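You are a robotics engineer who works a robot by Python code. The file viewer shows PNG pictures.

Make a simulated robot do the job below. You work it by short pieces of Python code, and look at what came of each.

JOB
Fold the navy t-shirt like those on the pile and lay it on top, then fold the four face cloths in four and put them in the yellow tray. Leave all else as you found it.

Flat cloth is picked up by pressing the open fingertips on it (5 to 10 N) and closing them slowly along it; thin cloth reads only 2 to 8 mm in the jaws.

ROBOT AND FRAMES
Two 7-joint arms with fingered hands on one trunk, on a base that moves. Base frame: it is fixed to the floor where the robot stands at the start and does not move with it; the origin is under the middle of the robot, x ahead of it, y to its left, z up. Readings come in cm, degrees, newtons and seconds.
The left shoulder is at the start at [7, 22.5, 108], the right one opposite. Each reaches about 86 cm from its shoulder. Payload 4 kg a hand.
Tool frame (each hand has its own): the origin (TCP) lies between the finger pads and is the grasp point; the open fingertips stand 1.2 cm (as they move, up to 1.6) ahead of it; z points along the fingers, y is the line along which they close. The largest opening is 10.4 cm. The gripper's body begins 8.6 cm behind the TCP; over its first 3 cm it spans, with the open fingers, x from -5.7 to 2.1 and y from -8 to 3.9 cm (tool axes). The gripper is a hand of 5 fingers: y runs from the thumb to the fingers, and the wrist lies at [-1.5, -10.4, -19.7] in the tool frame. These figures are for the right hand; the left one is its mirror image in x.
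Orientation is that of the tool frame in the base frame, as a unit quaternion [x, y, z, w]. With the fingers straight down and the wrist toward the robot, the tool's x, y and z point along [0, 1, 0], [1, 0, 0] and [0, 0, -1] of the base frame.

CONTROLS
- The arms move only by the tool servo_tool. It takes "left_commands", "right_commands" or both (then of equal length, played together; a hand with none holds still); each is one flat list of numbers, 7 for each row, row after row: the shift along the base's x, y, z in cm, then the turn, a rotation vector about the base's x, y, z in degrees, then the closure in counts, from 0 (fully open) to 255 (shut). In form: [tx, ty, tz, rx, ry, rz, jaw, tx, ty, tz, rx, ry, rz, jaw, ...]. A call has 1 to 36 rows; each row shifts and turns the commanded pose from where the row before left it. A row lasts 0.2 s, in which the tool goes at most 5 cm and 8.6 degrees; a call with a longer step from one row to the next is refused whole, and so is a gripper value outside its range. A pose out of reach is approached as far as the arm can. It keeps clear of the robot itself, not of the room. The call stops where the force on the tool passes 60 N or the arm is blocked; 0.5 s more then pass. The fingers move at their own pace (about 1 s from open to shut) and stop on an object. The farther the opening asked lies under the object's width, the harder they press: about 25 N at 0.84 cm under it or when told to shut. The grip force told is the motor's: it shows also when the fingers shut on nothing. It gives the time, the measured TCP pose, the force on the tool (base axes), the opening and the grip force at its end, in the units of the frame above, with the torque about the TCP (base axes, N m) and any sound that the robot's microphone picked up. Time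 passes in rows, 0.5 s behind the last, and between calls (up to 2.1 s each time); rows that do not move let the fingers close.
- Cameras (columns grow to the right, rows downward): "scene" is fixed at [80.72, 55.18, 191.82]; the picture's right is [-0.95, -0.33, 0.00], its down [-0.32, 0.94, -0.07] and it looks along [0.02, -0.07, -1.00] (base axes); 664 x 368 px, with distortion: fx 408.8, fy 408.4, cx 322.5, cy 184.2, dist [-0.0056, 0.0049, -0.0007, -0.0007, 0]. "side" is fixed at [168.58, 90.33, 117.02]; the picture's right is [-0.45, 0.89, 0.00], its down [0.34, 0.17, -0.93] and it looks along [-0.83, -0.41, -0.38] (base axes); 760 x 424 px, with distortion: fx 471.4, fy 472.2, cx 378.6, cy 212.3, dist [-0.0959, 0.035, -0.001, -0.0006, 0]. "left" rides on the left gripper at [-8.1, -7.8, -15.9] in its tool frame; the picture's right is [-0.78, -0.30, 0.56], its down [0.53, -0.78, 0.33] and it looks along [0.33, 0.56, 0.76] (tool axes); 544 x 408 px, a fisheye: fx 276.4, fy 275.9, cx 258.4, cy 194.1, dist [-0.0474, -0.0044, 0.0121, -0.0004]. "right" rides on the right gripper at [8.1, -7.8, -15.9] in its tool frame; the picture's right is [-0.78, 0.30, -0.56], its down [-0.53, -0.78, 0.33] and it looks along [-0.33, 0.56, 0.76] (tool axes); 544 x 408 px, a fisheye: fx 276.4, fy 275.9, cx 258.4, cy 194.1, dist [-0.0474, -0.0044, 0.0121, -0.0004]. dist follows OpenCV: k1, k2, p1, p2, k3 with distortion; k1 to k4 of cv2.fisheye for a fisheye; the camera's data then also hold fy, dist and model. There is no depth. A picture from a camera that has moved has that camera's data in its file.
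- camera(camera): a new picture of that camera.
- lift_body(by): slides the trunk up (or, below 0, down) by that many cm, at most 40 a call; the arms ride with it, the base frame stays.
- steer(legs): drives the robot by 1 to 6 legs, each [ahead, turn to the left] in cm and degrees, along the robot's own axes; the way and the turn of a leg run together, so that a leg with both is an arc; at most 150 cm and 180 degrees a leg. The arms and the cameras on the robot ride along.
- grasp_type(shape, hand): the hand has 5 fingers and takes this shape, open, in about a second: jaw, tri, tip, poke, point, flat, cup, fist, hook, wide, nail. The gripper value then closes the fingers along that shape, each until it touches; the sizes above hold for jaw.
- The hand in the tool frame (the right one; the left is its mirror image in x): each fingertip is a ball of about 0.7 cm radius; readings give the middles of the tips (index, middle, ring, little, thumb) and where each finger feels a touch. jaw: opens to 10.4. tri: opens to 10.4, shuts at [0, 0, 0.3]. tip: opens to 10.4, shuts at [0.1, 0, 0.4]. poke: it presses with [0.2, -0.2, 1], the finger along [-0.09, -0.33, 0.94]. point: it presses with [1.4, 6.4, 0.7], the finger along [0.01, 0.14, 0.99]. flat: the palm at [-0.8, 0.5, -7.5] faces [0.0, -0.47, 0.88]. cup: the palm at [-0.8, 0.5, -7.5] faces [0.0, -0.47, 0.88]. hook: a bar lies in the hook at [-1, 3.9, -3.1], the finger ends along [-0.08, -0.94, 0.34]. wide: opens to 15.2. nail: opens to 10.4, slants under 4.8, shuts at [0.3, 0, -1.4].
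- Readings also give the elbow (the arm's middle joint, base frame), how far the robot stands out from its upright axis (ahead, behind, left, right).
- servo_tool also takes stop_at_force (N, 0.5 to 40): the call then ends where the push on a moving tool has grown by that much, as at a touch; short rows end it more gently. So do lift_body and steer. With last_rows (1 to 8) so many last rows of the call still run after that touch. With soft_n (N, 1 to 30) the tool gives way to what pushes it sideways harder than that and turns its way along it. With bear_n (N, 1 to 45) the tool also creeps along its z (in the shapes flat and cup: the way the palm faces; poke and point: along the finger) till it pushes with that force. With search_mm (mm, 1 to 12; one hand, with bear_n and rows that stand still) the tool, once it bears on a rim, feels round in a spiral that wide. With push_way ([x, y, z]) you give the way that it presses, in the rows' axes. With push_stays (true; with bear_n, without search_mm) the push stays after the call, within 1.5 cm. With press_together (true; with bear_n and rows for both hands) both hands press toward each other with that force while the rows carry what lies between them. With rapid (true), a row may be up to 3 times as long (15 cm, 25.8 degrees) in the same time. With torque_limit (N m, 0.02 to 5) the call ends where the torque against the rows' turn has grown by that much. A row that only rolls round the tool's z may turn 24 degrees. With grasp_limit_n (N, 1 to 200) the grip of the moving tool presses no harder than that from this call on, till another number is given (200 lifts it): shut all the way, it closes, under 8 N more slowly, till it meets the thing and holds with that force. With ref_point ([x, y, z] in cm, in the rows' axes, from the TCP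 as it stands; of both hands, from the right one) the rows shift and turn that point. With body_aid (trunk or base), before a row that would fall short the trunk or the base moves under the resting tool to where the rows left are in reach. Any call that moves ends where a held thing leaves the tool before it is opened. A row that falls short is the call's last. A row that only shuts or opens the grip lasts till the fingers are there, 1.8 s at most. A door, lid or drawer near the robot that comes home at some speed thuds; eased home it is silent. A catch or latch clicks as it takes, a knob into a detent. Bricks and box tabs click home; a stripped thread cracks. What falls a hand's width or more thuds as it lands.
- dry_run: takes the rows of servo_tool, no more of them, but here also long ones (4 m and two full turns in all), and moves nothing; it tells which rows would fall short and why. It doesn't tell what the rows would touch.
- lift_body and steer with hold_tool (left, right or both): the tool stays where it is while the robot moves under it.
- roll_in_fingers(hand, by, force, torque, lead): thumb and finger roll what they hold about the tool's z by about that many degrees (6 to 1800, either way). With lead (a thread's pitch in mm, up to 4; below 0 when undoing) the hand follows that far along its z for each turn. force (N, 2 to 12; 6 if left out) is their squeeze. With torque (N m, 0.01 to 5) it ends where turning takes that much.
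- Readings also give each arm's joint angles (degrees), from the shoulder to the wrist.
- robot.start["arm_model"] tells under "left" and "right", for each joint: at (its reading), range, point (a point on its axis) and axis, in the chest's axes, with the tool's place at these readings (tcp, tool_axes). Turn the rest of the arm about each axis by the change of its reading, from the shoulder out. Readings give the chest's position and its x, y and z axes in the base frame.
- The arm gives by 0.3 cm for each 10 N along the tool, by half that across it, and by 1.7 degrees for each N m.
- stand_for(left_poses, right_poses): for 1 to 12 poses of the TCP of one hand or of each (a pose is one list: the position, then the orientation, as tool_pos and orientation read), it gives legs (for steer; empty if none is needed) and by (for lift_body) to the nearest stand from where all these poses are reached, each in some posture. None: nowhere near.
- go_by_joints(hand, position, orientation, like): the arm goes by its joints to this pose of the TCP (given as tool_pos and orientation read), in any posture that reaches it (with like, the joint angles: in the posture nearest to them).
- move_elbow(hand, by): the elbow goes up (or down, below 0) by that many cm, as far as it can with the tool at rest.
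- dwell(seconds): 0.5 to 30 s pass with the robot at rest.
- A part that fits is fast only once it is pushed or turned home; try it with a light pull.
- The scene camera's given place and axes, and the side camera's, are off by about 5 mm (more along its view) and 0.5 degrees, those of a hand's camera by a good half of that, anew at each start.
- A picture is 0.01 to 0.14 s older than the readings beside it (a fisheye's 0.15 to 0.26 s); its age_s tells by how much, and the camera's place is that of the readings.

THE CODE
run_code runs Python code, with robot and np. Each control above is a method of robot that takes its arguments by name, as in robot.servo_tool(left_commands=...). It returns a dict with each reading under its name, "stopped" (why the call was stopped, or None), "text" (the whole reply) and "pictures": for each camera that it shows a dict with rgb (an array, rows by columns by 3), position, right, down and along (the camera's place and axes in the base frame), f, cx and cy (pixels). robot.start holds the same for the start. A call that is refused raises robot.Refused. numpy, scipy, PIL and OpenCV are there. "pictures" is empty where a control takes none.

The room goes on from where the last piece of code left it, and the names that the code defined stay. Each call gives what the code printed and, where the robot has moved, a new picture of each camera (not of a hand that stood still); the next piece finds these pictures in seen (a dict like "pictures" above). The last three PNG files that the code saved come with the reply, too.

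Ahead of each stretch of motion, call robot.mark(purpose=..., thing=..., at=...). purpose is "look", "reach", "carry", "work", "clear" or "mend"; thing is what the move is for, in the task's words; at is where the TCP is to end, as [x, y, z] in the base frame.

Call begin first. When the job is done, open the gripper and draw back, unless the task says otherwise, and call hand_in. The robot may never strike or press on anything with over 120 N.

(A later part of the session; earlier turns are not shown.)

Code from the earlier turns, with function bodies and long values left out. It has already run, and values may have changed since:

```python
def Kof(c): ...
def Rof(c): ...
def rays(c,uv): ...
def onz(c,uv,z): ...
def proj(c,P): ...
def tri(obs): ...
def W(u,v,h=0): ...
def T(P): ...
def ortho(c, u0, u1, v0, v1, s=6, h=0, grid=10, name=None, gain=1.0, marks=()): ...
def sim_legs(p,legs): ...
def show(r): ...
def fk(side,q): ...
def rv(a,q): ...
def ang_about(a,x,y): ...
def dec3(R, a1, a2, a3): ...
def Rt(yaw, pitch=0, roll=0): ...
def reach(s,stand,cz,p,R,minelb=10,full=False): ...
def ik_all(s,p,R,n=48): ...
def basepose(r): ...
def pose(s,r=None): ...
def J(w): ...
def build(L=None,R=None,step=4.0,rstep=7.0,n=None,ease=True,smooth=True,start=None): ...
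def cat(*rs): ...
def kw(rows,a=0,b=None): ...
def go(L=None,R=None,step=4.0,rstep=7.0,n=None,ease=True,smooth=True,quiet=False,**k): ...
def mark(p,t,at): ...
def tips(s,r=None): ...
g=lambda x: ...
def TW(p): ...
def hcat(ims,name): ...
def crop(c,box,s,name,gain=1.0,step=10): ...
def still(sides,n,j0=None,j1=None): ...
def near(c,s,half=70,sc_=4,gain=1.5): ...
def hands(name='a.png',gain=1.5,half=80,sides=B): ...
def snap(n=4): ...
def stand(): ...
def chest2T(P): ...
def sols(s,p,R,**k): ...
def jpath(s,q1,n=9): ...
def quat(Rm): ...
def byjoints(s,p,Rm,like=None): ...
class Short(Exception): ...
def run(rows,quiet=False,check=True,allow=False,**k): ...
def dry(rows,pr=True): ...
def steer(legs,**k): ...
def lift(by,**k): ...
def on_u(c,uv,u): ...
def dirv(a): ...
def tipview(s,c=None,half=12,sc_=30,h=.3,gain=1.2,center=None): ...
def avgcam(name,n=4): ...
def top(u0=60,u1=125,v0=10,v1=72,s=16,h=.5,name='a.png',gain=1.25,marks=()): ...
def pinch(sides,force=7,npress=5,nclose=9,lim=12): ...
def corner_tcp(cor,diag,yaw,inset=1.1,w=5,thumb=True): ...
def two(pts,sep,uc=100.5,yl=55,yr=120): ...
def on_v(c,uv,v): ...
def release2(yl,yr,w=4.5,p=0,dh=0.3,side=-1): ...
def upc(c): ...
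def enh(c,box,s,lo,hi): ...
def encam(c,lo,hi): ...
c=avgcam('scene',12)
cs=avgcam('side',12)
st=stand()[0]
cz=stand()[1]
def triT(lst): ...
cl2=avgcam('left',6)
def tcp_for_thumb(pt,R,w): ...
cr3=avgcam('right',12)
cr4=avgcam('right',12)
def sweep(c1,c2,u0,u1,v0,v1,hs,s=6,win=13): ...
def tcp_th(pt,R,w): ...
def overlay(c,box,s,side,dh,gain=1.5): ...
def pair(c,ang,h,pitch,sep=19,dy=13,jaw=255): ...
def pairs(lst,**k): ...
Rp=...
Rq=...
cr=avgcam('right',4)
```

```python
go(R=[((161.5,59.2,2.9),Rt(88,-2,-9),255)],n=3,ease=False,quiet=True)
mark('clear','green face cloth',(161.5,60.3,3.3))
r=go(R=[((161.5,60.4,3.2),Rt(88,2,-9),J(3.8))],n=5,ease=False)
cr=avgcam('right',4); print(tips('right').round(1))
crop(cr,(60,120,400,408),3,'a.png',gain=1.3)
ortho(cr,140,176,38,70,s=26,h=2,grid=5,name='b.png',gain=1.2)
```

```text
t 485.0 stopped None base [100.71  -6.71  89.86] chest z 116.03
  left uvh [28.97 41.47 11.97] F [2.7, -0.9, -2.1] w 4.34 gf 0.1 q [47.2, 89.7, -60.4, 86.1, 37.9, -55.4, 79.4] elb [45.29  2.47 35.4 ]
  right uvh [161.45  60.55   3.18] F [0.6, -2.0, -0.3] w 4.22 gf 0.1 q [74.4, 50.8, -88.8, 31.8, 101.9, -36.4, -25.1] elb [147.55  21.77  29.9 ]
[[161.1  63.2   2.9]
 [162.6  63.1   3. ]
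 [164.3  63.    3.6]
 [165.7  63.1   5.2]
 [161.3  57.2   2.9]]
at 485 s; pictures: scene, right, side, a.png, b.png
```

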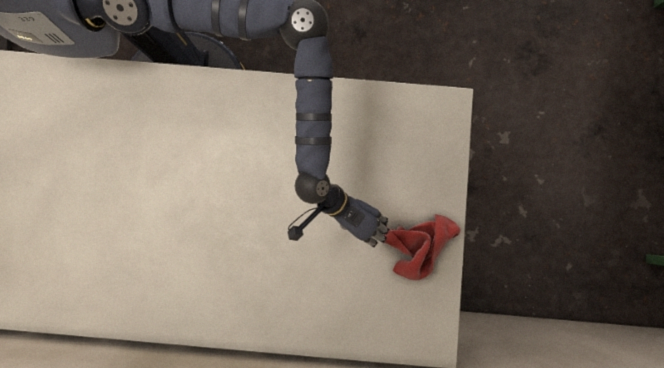

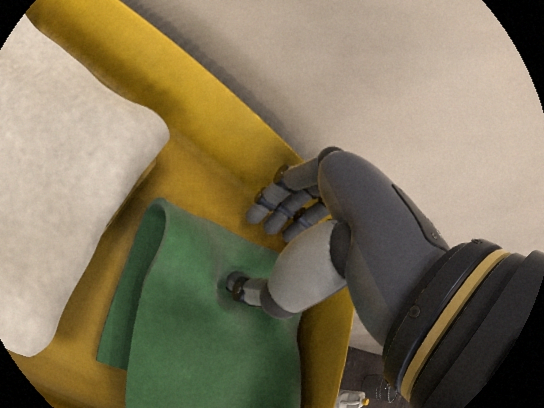

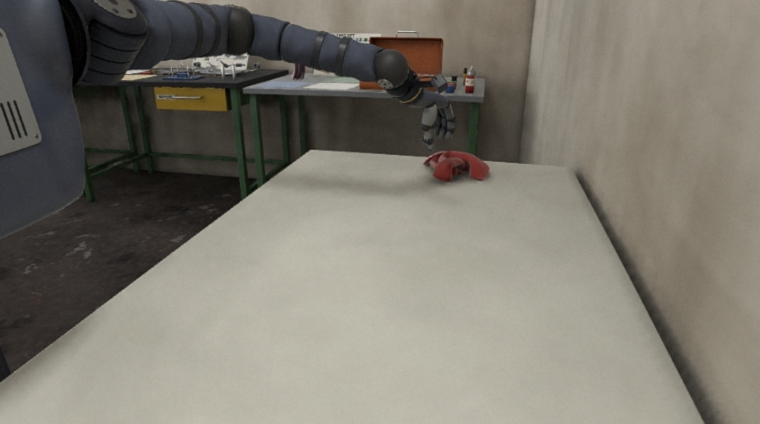

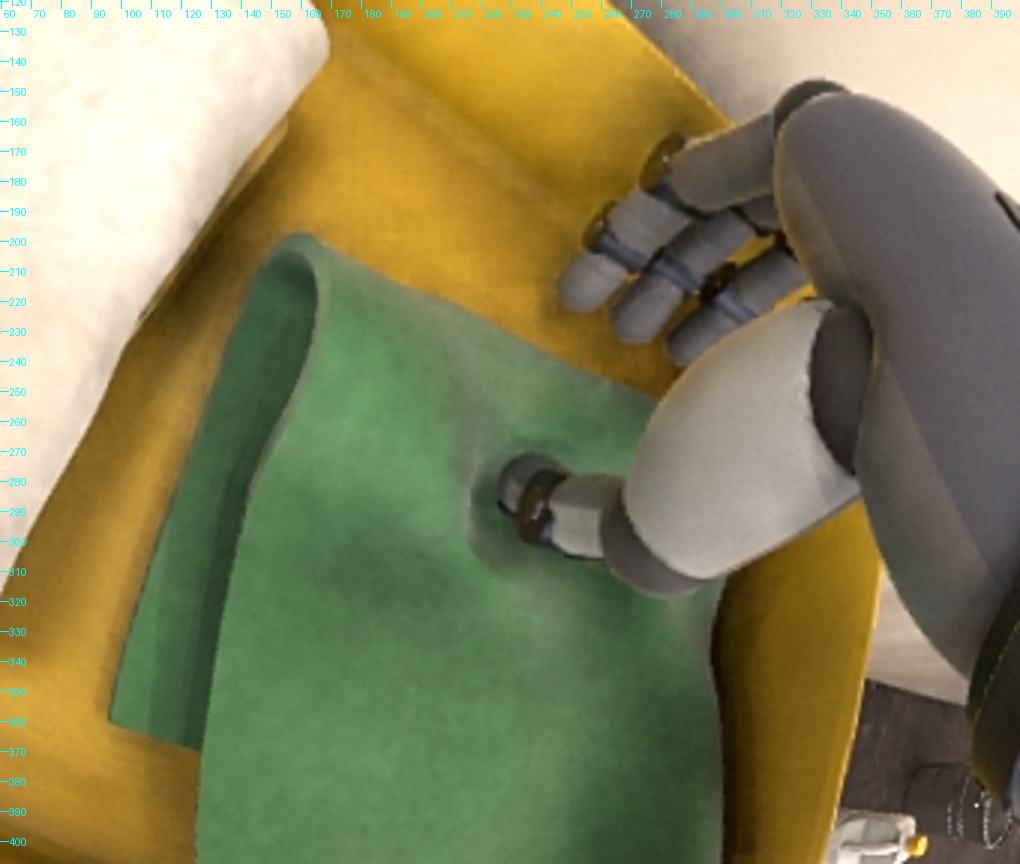

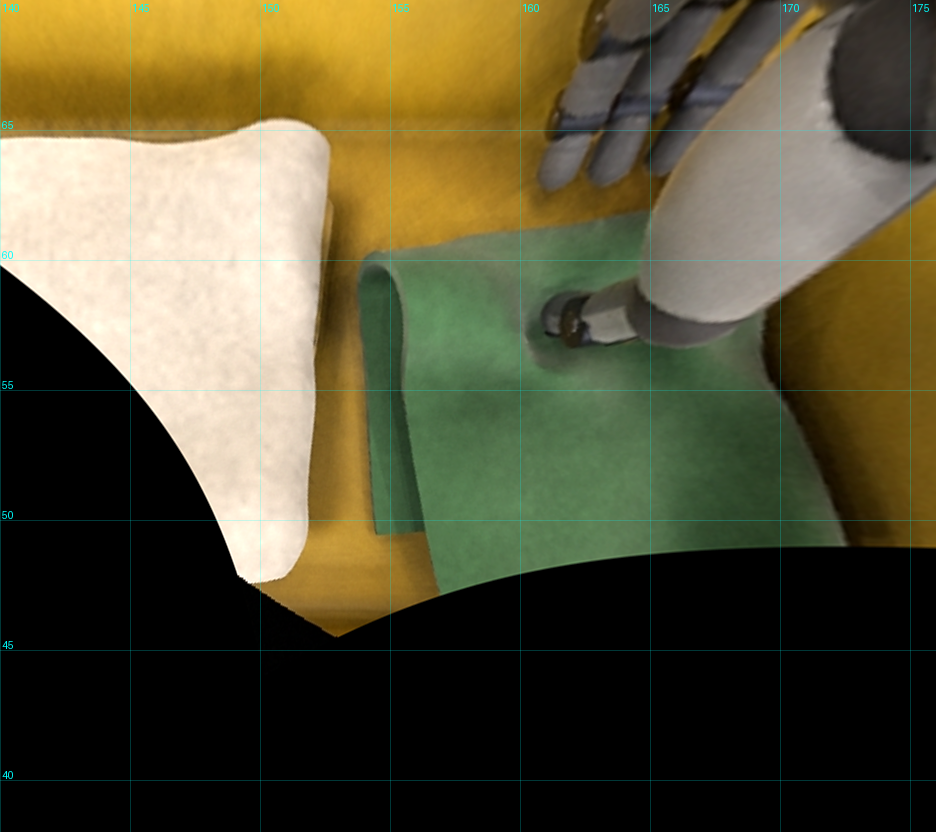

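```python
crA=cr
r=go(R=[((161.5,59.8,6),Rt(88,2,-8),J(3.8)),((162,53.5,9),Rt(88,2,-4),J(3.8))],step=2.5)
cr=avgcam('right',8); print(T(cr['position']))
crop(cr,(60,100,360,360),3,'a.png',gain=1.4)
ortho(cr,140,176,38,70,s=26,h=2,grid=5,name='b.png',gain=1.3)
```

```text
t 486.6 stopped None base [100.72  -6.74  89.85] chest z 115.95
  left uvh [28.98 41.45 12.01] F [0.3, -0.5, -1.9] w 4.34 gf 0.1 q [47.3, 89.7, -60.4, 86.1, 38.0, -55.5, 79.3] elb [45.29  2.47 35.3 ]
  right uvh [161.98  53.37   8.95] F [0.7, -0.9, 0.3] w 3.91 gf 0.0 q [82.0, 71.0, -93.4, 60.4, 96.6, -39.8, -11.9] elb [153.8   12.66  34.  ]
[152.3   45.26  23.82]
at 487 s; pictures: scene, right, side, a.png, b.png
```

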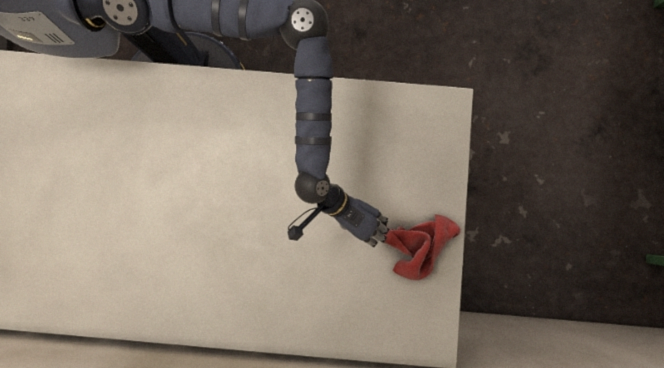

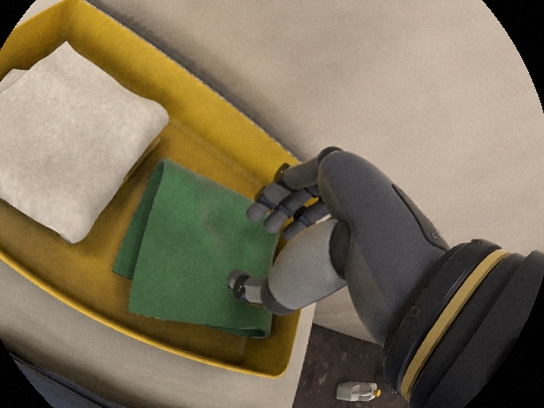

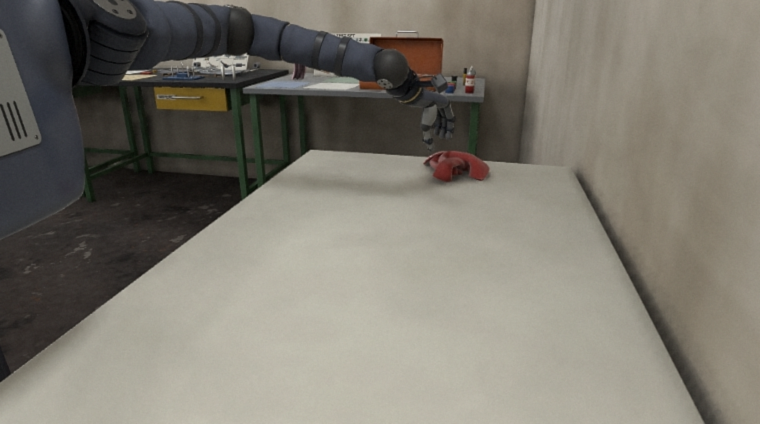

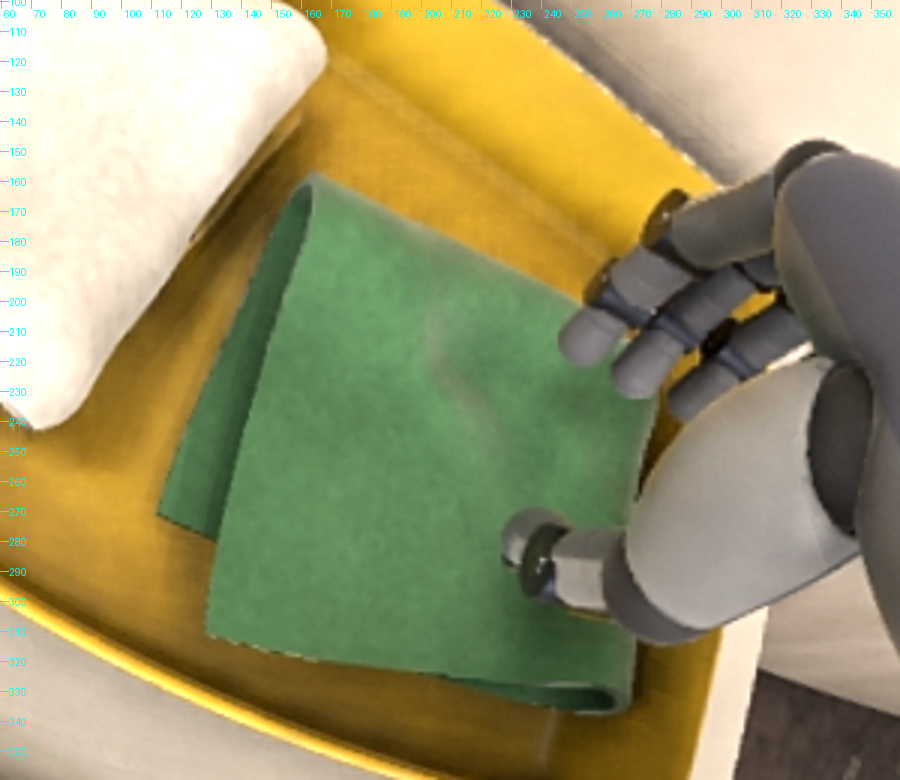

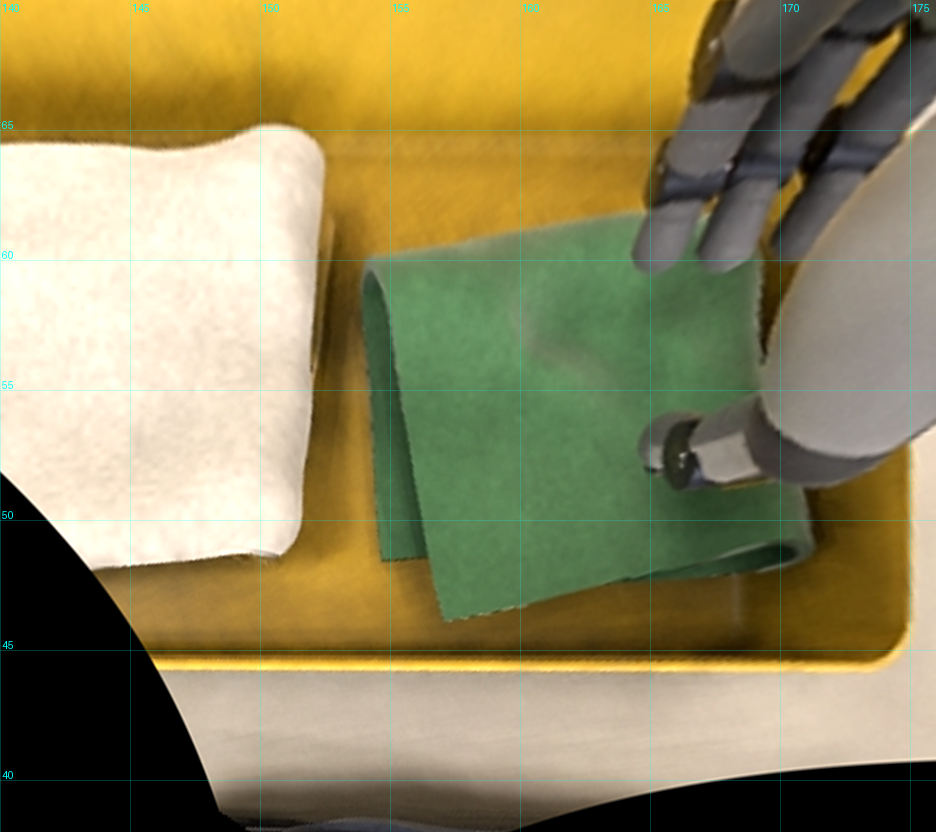

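```python
mark('work','green face cloth: square the top half',(159.6,55.6,3.1))
go(R=[((162.3,52.6,3.3),Rt(88,2.5,-2),J(4.6))],step=2.2,quiet=True)
r=run(still(['right'],3),bear_n=2.5,quiet=True)
p=pose('right')[0]; print(p)
r=go(R=[((159.8,55.4,p[2]),Rt(86,2.5,-2),J(4.6))],n=4,ease=False,bear_n=2.5)
cr=avgcam('right',4)
ortho(cr,140,176,38,70,s=26,h=2,grid=5,name='b.png',gain=1.3)
```

```text
[162.44  52.68   3.07]
t 490.3 stopped None base [100.73  -6.77  89.85] chest z 115.95
  left uvh [28.98 41.44 12.  ] F [2.3, 0.4, -1.1] w 4.34 gf 0.1 q [47.3, 89.7, -60.4, 86.1, 38.0, -55.4, 79.3] elb [45.29  2.47 35.3 ]
  right uvh [159.78  55.36   2.95] F [1.7, -2.9, 1.3] w 4.63 gf 0.0 q [74.3, 64.8, -92.7, 54.8, 99.2, -33.0, -10.4] elb [152.31  15.31  31.5 ]
at 491 s; pictures: scene, right, side, b.png
```

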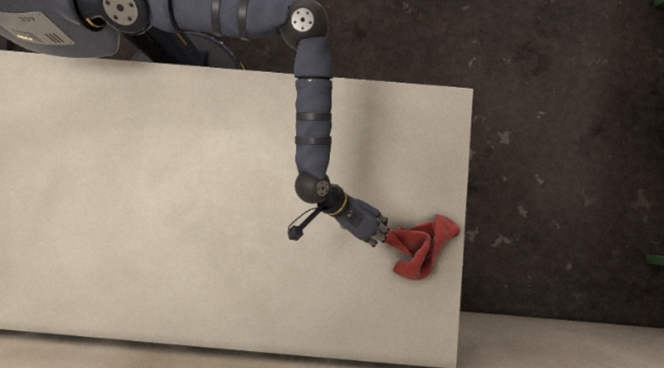

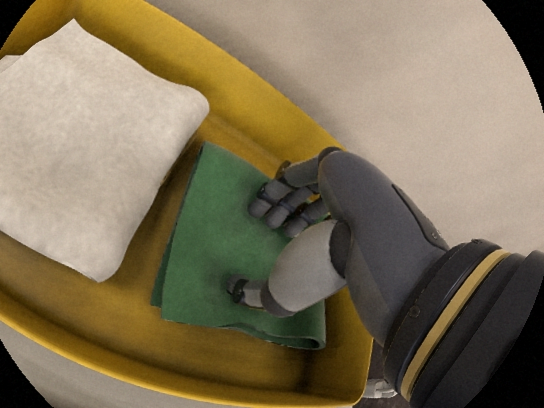

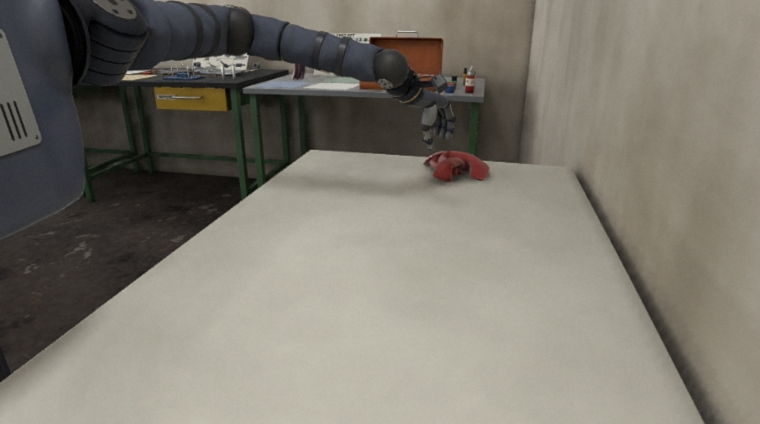

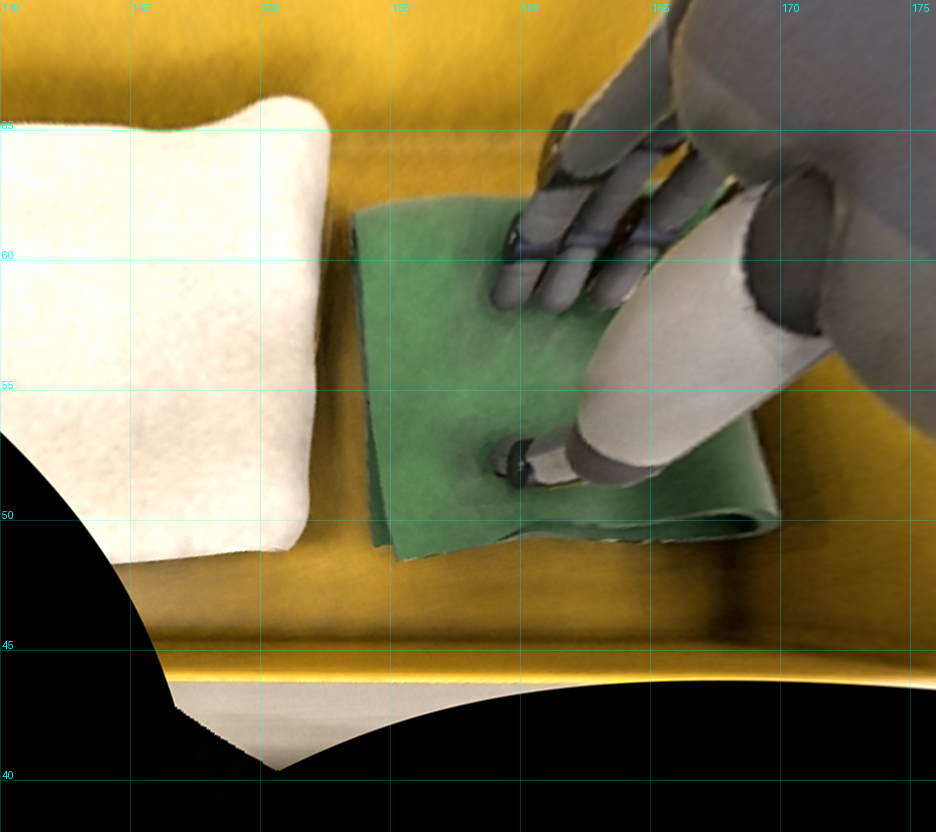

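```python
Lc=avgcam('left',8)
crop(cs,(420,145,495,188),14,'b.png',gain=1.6,step=5)
crop(c,(375,205,465,285),11,'c.png',gain=1.7,step=5)
crop(cl2,(400,0,544,70),6,'a.png',gain=1.4)
print('corner',triT([(Lc,(277,264)),(cs,(433,175.5)),(c,(385.5,227))]))
print('fold end',triT([(Lc,(305,240)),(cs,(450,178)),(c,(382,240))]))
print('other',triT([(Lc,(325,181)),(cs,(481,179.5)),(c,(393,270))]))
```

```text
corner (array([21.37, 39.79,  1.13]), [0.37, 0.27, 0.26])
fold end (array([22.14, 43.79,  0.9 ]), [0.63, 0.35, 0.47])
other (array([18.47, 51.54,  0.01]), [0.66, 0.3, 0.43])
at 491 s; pictures: b.png, c.png, a.png
```

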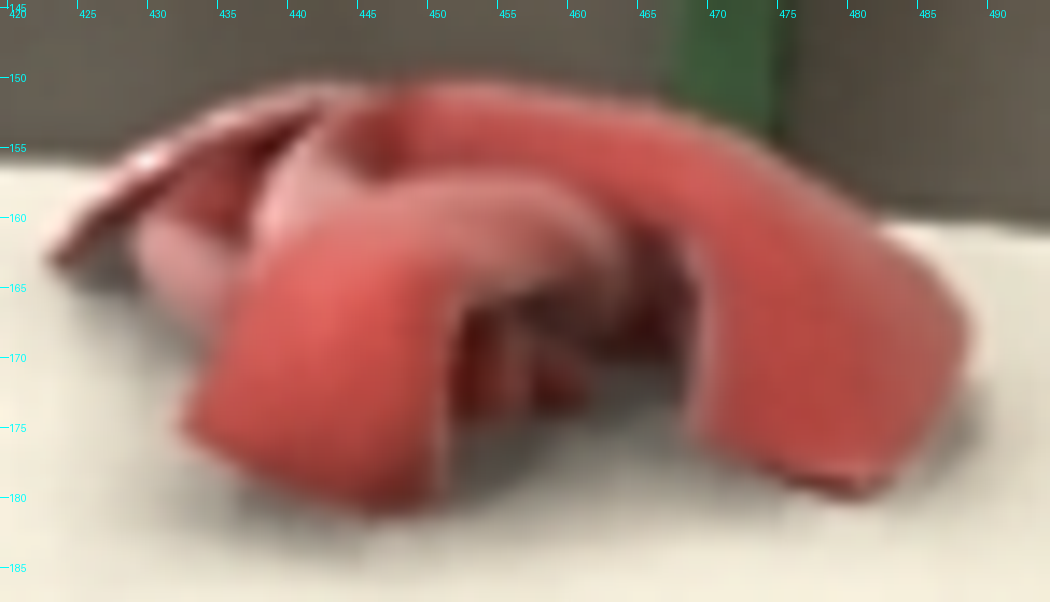

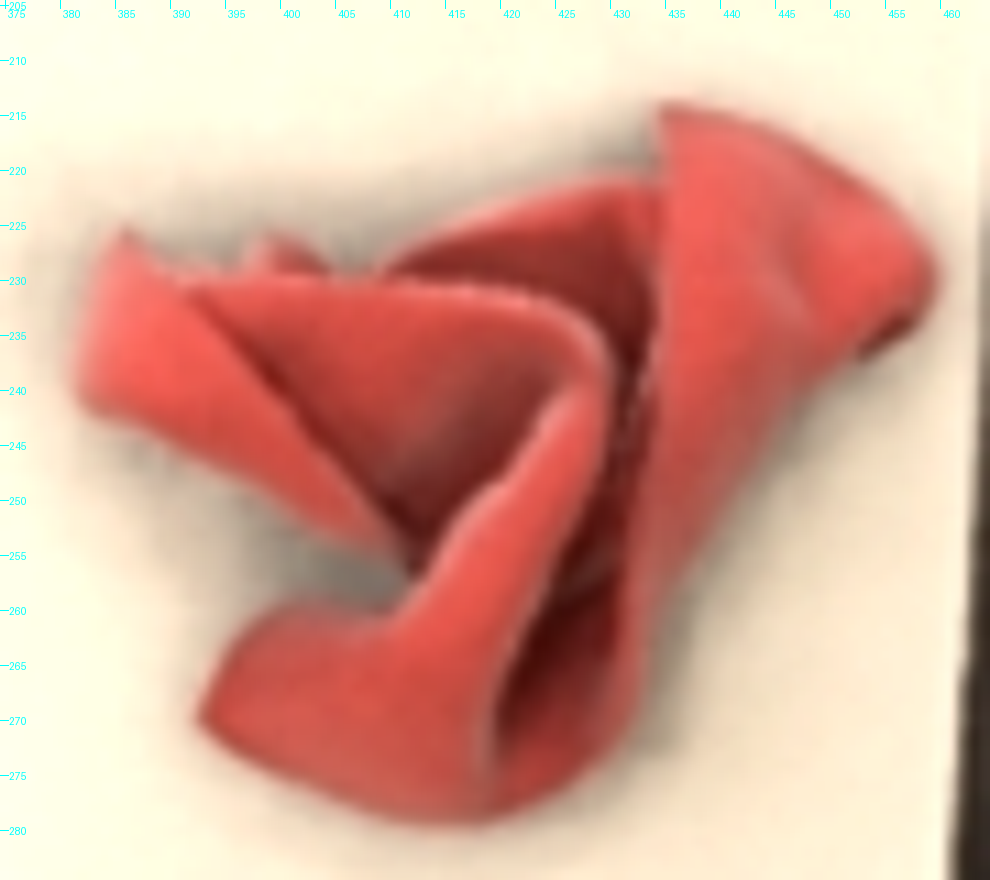

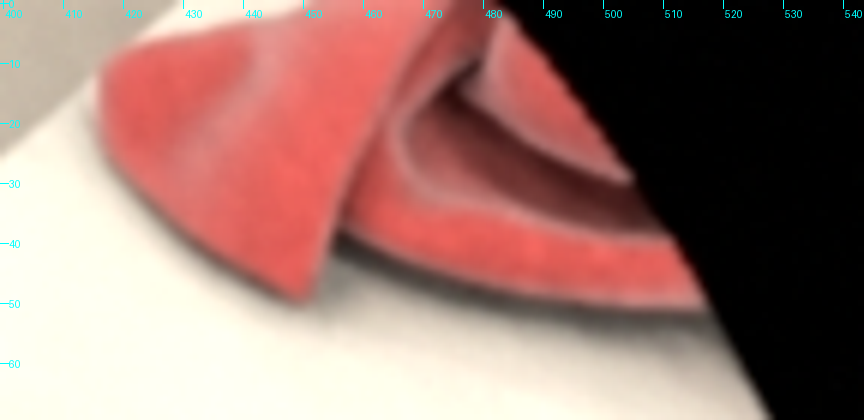

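```python
mark('reach','red face cloth: near corner',(21,41.5,2.8))
Rr=Rt(162,24)
Lp=[((24,41.2,9),Rt(158,21),J(4.2)),((21.3,41.5,5.8),Rr,J(4.2)),((20.7,41.6,2.9),Rr,J(4.2))]
Rp=[((159.8,55.4,8),Rt(86,2.5,-2),J(4.6)),((157,53,14),Rt(86,2.5,0),J(4.6)),((153,50,17),Rt(86,2.5,0),J(4.6))]
print([reach('left',st,cz,p,R) for p,R,j in Lp])
r=go(L=Lp,R=Rp,step=2.6); print(tips('left').round(1))
C=snap(4)
crop(C['left'],(200,130,400,320),5,'a.png',gain=1.3)
crop(C['side'],(410,125,500,190),11,'b.png',gain=1.6,step=5)
ortho(C['right'],130,176,38,70,s=22,h=2.5,grid=5,name='c.png',gain=1.3)
```

```text
[59, 62, 59]
t 492.9 stopped None base [100.72  -6.72  89.85] chest z 115.95
  left uvh [20.72 41.57  2.86] F [1.8, -0.9, -0.1] w 4.13 gf 0.1 q [41.5, 74.8, -62.5, 61.3, 18.9, -50.4, 96.5] elb [46.88  7.94 28.7 ]
  right uvh [152.99  50.04  16.96] F [1.5, -1.5, -0.2] w 4.66 gf 0.0 q [88.8, 80.3, -87.9, 87.6, 80.2, -52.4, 14.5] elb [155.44   7.7   35.8 ]
[[18.3 42.9  3.7]
 [17.8 41.4  3.6]
 [17.4 39.8  4. ]
 [17.2 38.1  5.2]
 [23.1 40.9  1.3]]
at 493 s; pictures: scene, right, left, side, a.png, b.png, c.png
```

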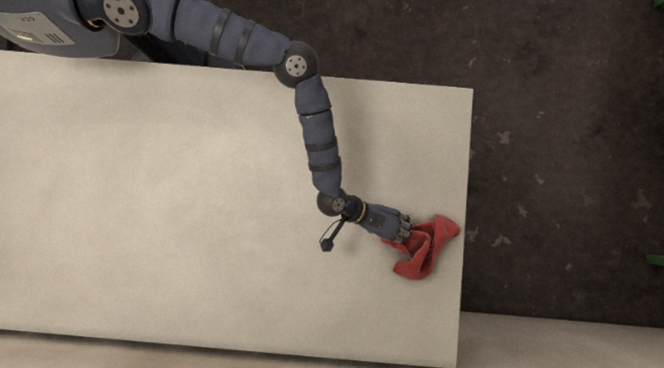

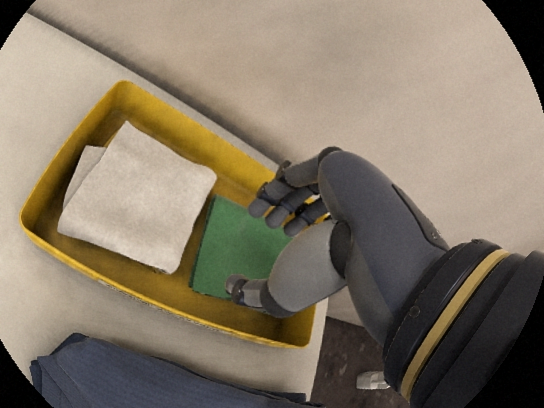

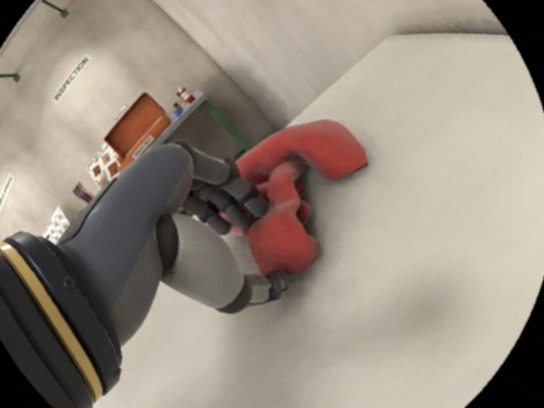

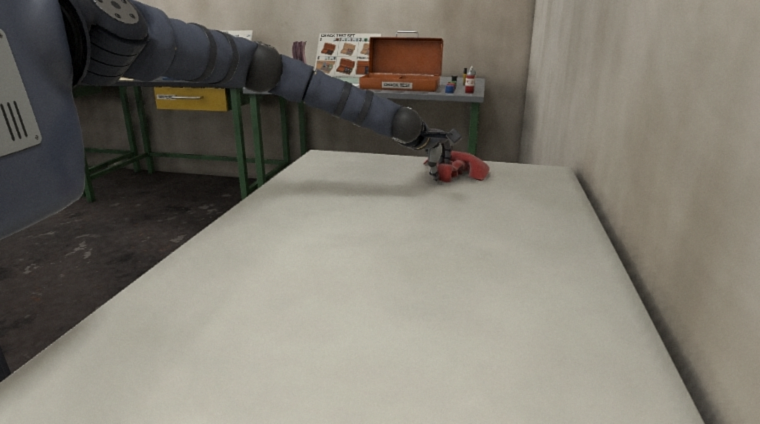

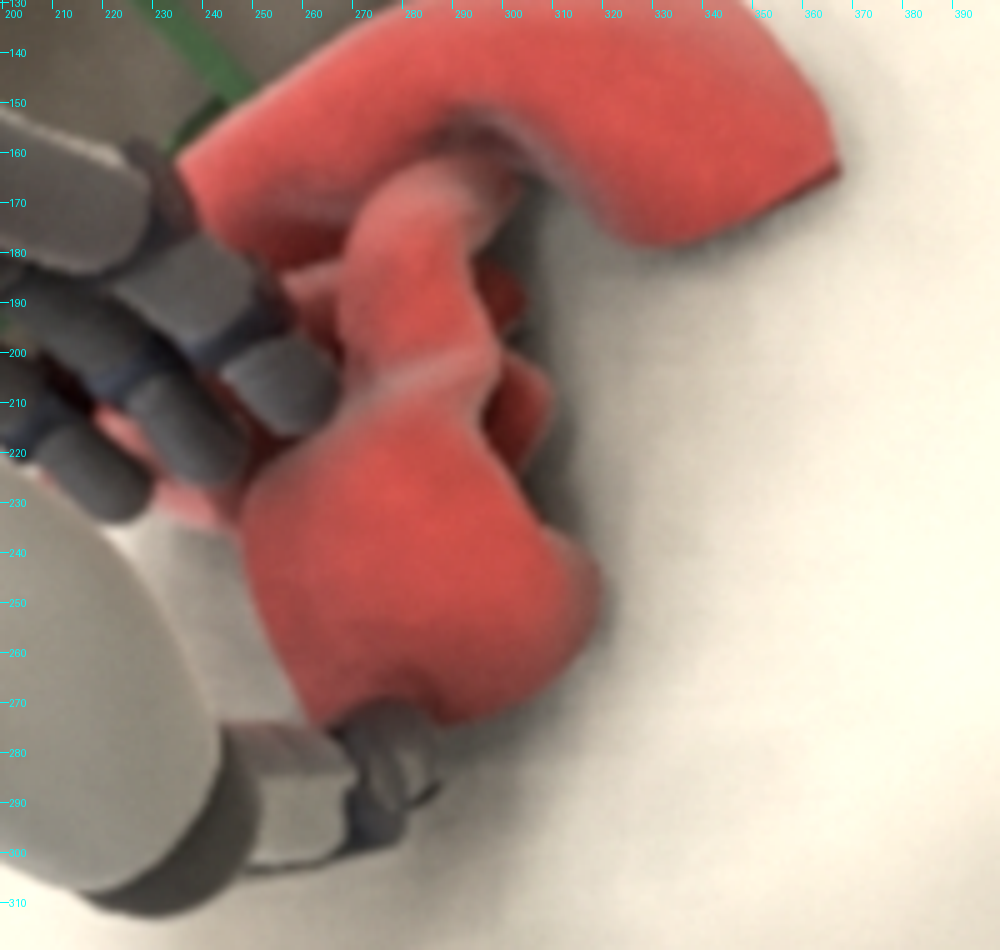

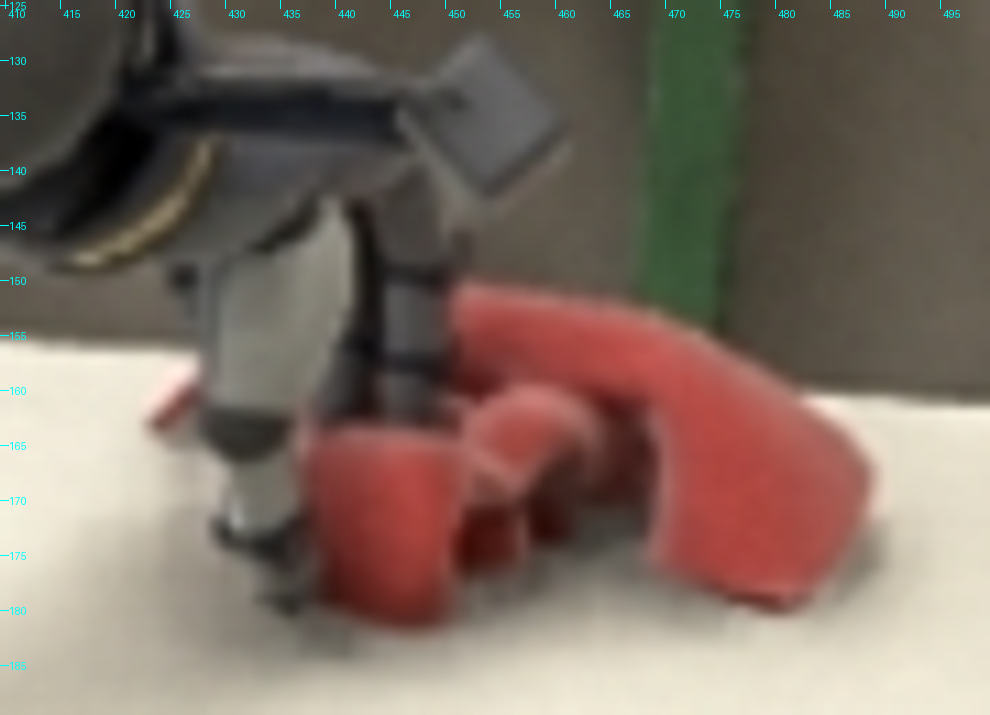

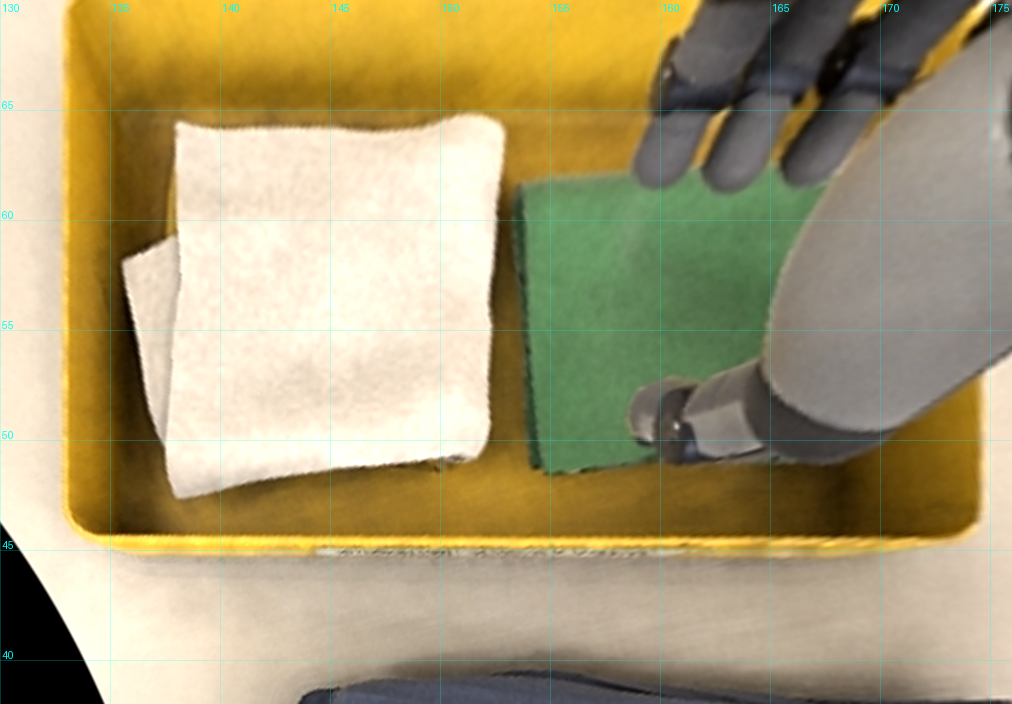

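```python
r=run(cat(still(['left'],7,None,255),still(['left'],1,255,255)),grasp_limit_n=12)
mark('carry','red face cloth: lift so it hangs open',(71,33,39))
go(L=[((21,41.6,5.5),Rt(162,21),255)],n=3,ease=False,quiet=True)
Lp=[((24,41.6,18),Rt(156,14),255),((31,41.5,32),Rt(146,8),255),((45,42,41),Rt(122,5),255),((58,40,41),Rt(90,5),255),((68,34.5,40),Rt(58,5),255),((71,33,39.5),Rt(47,5),255)]
print([reach('left',st,cz,p,R) for p,R,j in Lp])
r=go(L=Lp,step=3.4)
C=snap(2)
crop(C['left'],(160,110,460,370),3,'a.png',gain=1.3)
crop(C['side'],(240,0,440,300),3,'b.png',gain=1.4)
crop(C['scene'],(90,110,250,240),6,'c.png',gain=1.5)
```

```text
t 495.2 stopped None base [100.73  -6.72  89.85] chest z 115.95
  left uvh [20.71 41.57  2.91] F [1.3, -1.8, -1.6] w 1.44 gf 11.8 q [41.5, 74.9, -62.5, 61.4, 18.9, -50.5, 96.6] elb [46.88  7.94 28.7 ]
  right uvh [153.02  50.04  16.96] F [0.3, -1.7, 0.3] w 4.66 gf 0.1 q [88.8, 80.2, -87.9, 87.5, 80.4, -52.4, 14.3] elb [155.44   7.7   35.8 ]
[52, 42, 36, 39, 30, 28]
t 502.0 stopped None base [100.72  -6.7   89.85] chest z 115.93
  left uvh [71.04 32.98 39.45] F [-0.1, -0.7, -1.1] w 0.82 gf 12.0 q [76.8, 73.9, -26.4, 116.2, 108.9, -94.8, 5.5] elb [46.82 10.54 35.3 ]
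  right uvh [153.03  50.11  16.92] F [1.1, -1.7, 0.1] w 4.66 gf 0.0 q [89.6, 80.4, -89.0, 87.7, 80.4, -51.7, 14.5] elb [155.41   7.61  35.8 ]
at 503 s; pictures: scene, left, side, a.png, b.png, c.png
```

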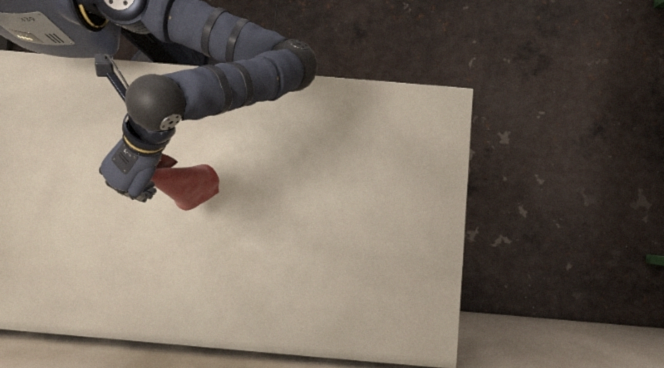

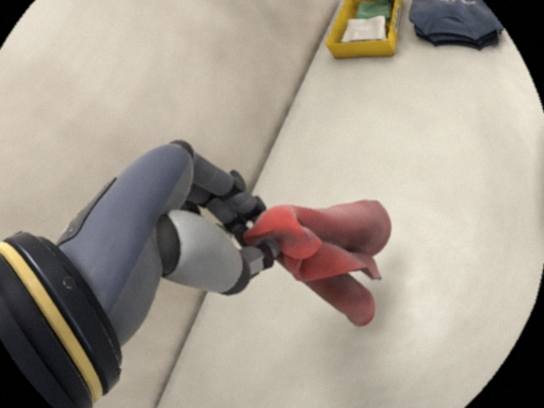

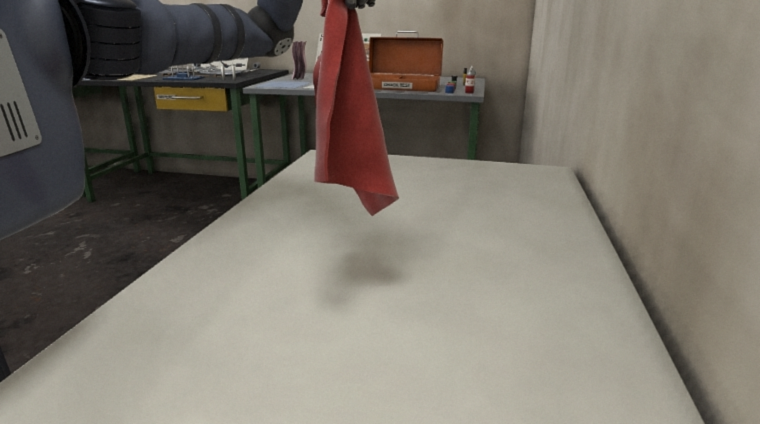

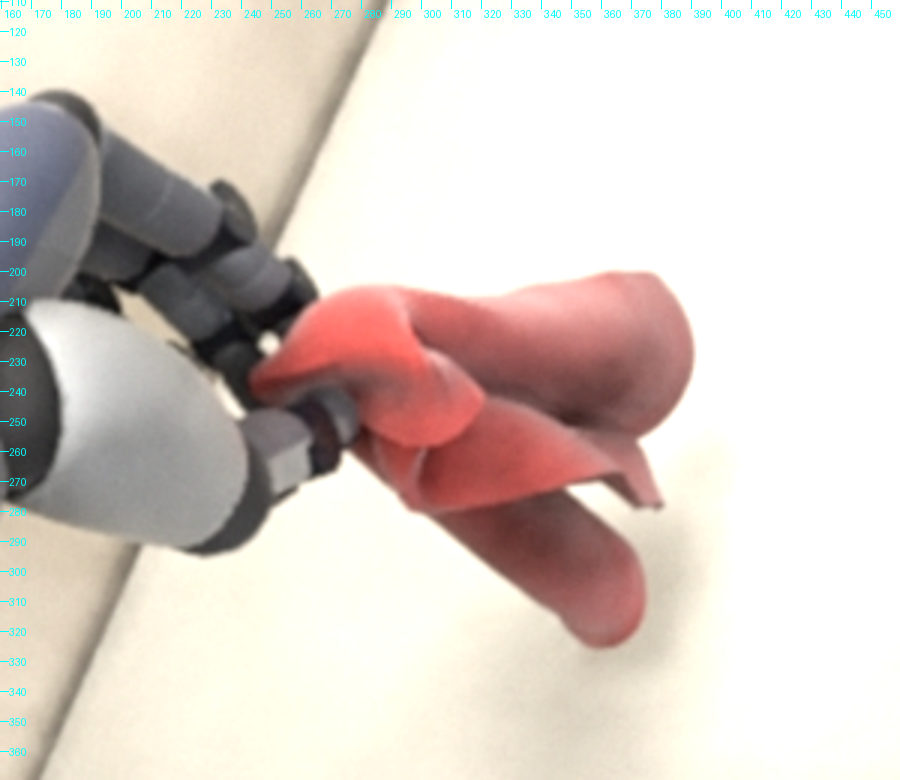

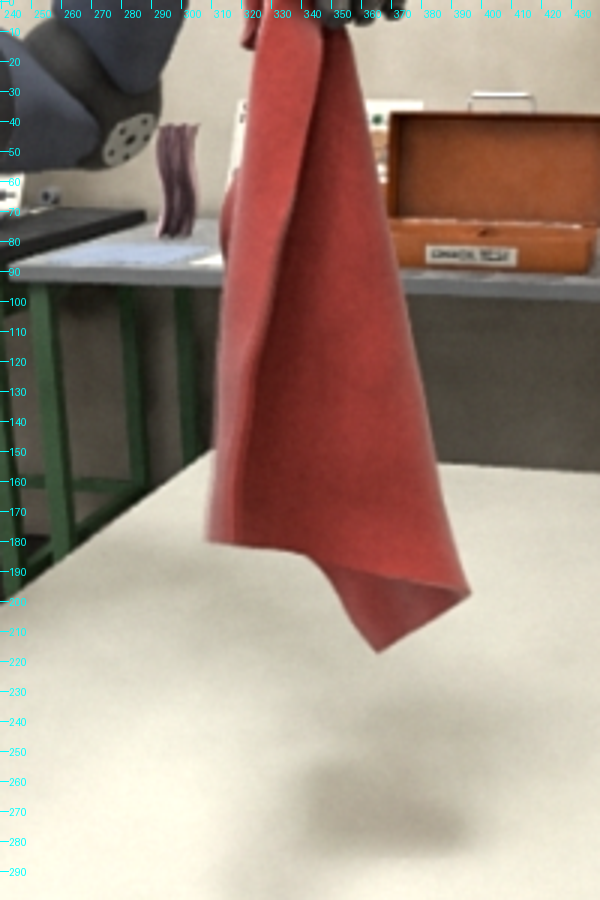

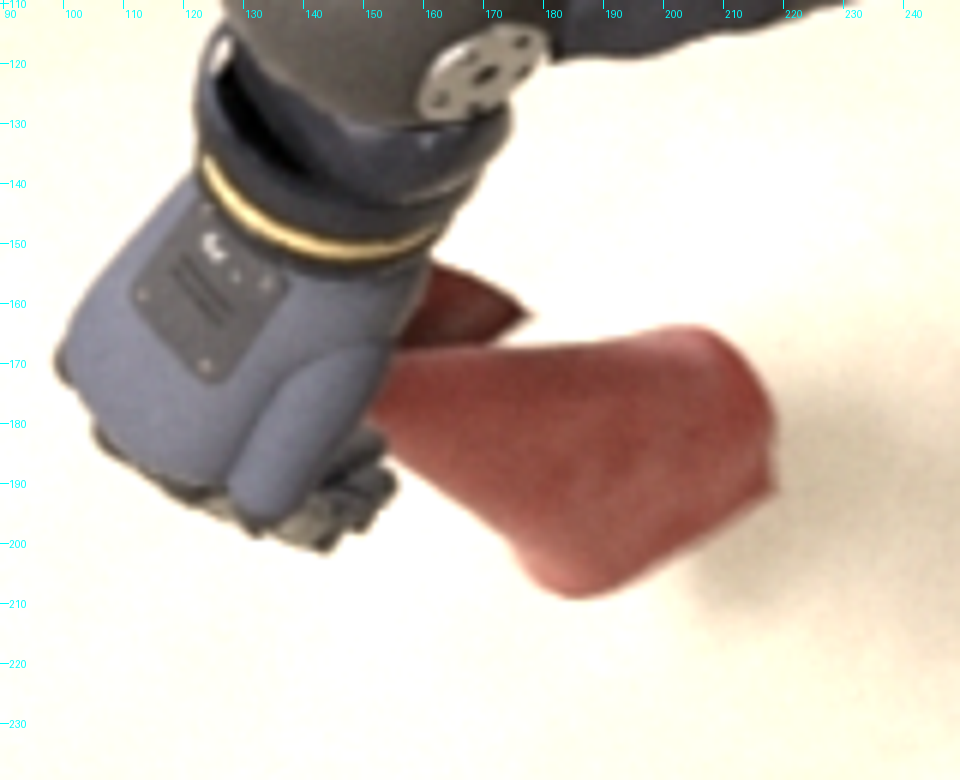

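```python
print('low',triT([(C['side'],(365,217)),(C['scene'],(218,191))]))
print('wing',triT([(C['left'],(380,278)),(C['scene'],(178,162))]),triT([(C['left'],(380,278)),(C['side'],(309,180))]))
mark('carry','red face cloth: lay it out on the table',(93,54,5))
Lp=[((71.5,33.5,31),Rt(46,4),255),((74.5,36.2,26.5),Rt(45,2),255),((81,42.5,18.5),Rt(45,0),255),((88,49,10),Rt(45,-4),255),((92.5,53.5,5.5),Rt(45,-8),255)]
Rp=[((150,49,18),Rt(87,2.5,0),J(4.6)),((142,46,18),Rt(90,2.5,0),J(4.4)),((130,42,16),Rt(96,2.5,0),J(4)),((118,40,14),Rt(102,2.5,0),J(4)),((111,39,13),Rt(106,2.5,0),J(4))]
r=go(L=Lp,R=Rp,step=3.0)
C=snap(4)
crop(C['left'],(160,110,544,408),2,'a.png',gain=1.3)
top(55,115,15,70,16,1,'top.png',gain=1.3)
crop(C['right'],(0,0,300,260),3,'c.png',gain=1.3)
```

```text
low (array([65.41, 33.82,  7.89]), [0.41, 0.41])
wing (array([72.39, 28.82, 18.73]), [0.13, 0.13]) (array([73.02, 28.42, 16.43]), [1.07, 1.07])
t 507.4 stopped None base [100.72  -6.7   89.85] chest z 116.03
  left uvh [92.47 53.57  5.51] F [-0.2, -1.4, -1.0] w 0.79 gf 11.8 q [60.1, 27.2, -60.2, 83.6, 60.7, -71.4, 2.3] elb [64.81 27.03 21.8 ]
  right uvh [110.92  38.94  13.05] F [2.7, 0.3, -0.5] w 4.03 gf 0.1 q [86.7, 47.2, -94.2, 132.3, 45.9, -74.2, 75.6] elb [146.15  23.98  34.4 ]
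at 508 s; pictures: scene, right, left, side, a.png, top.png, c.png
```

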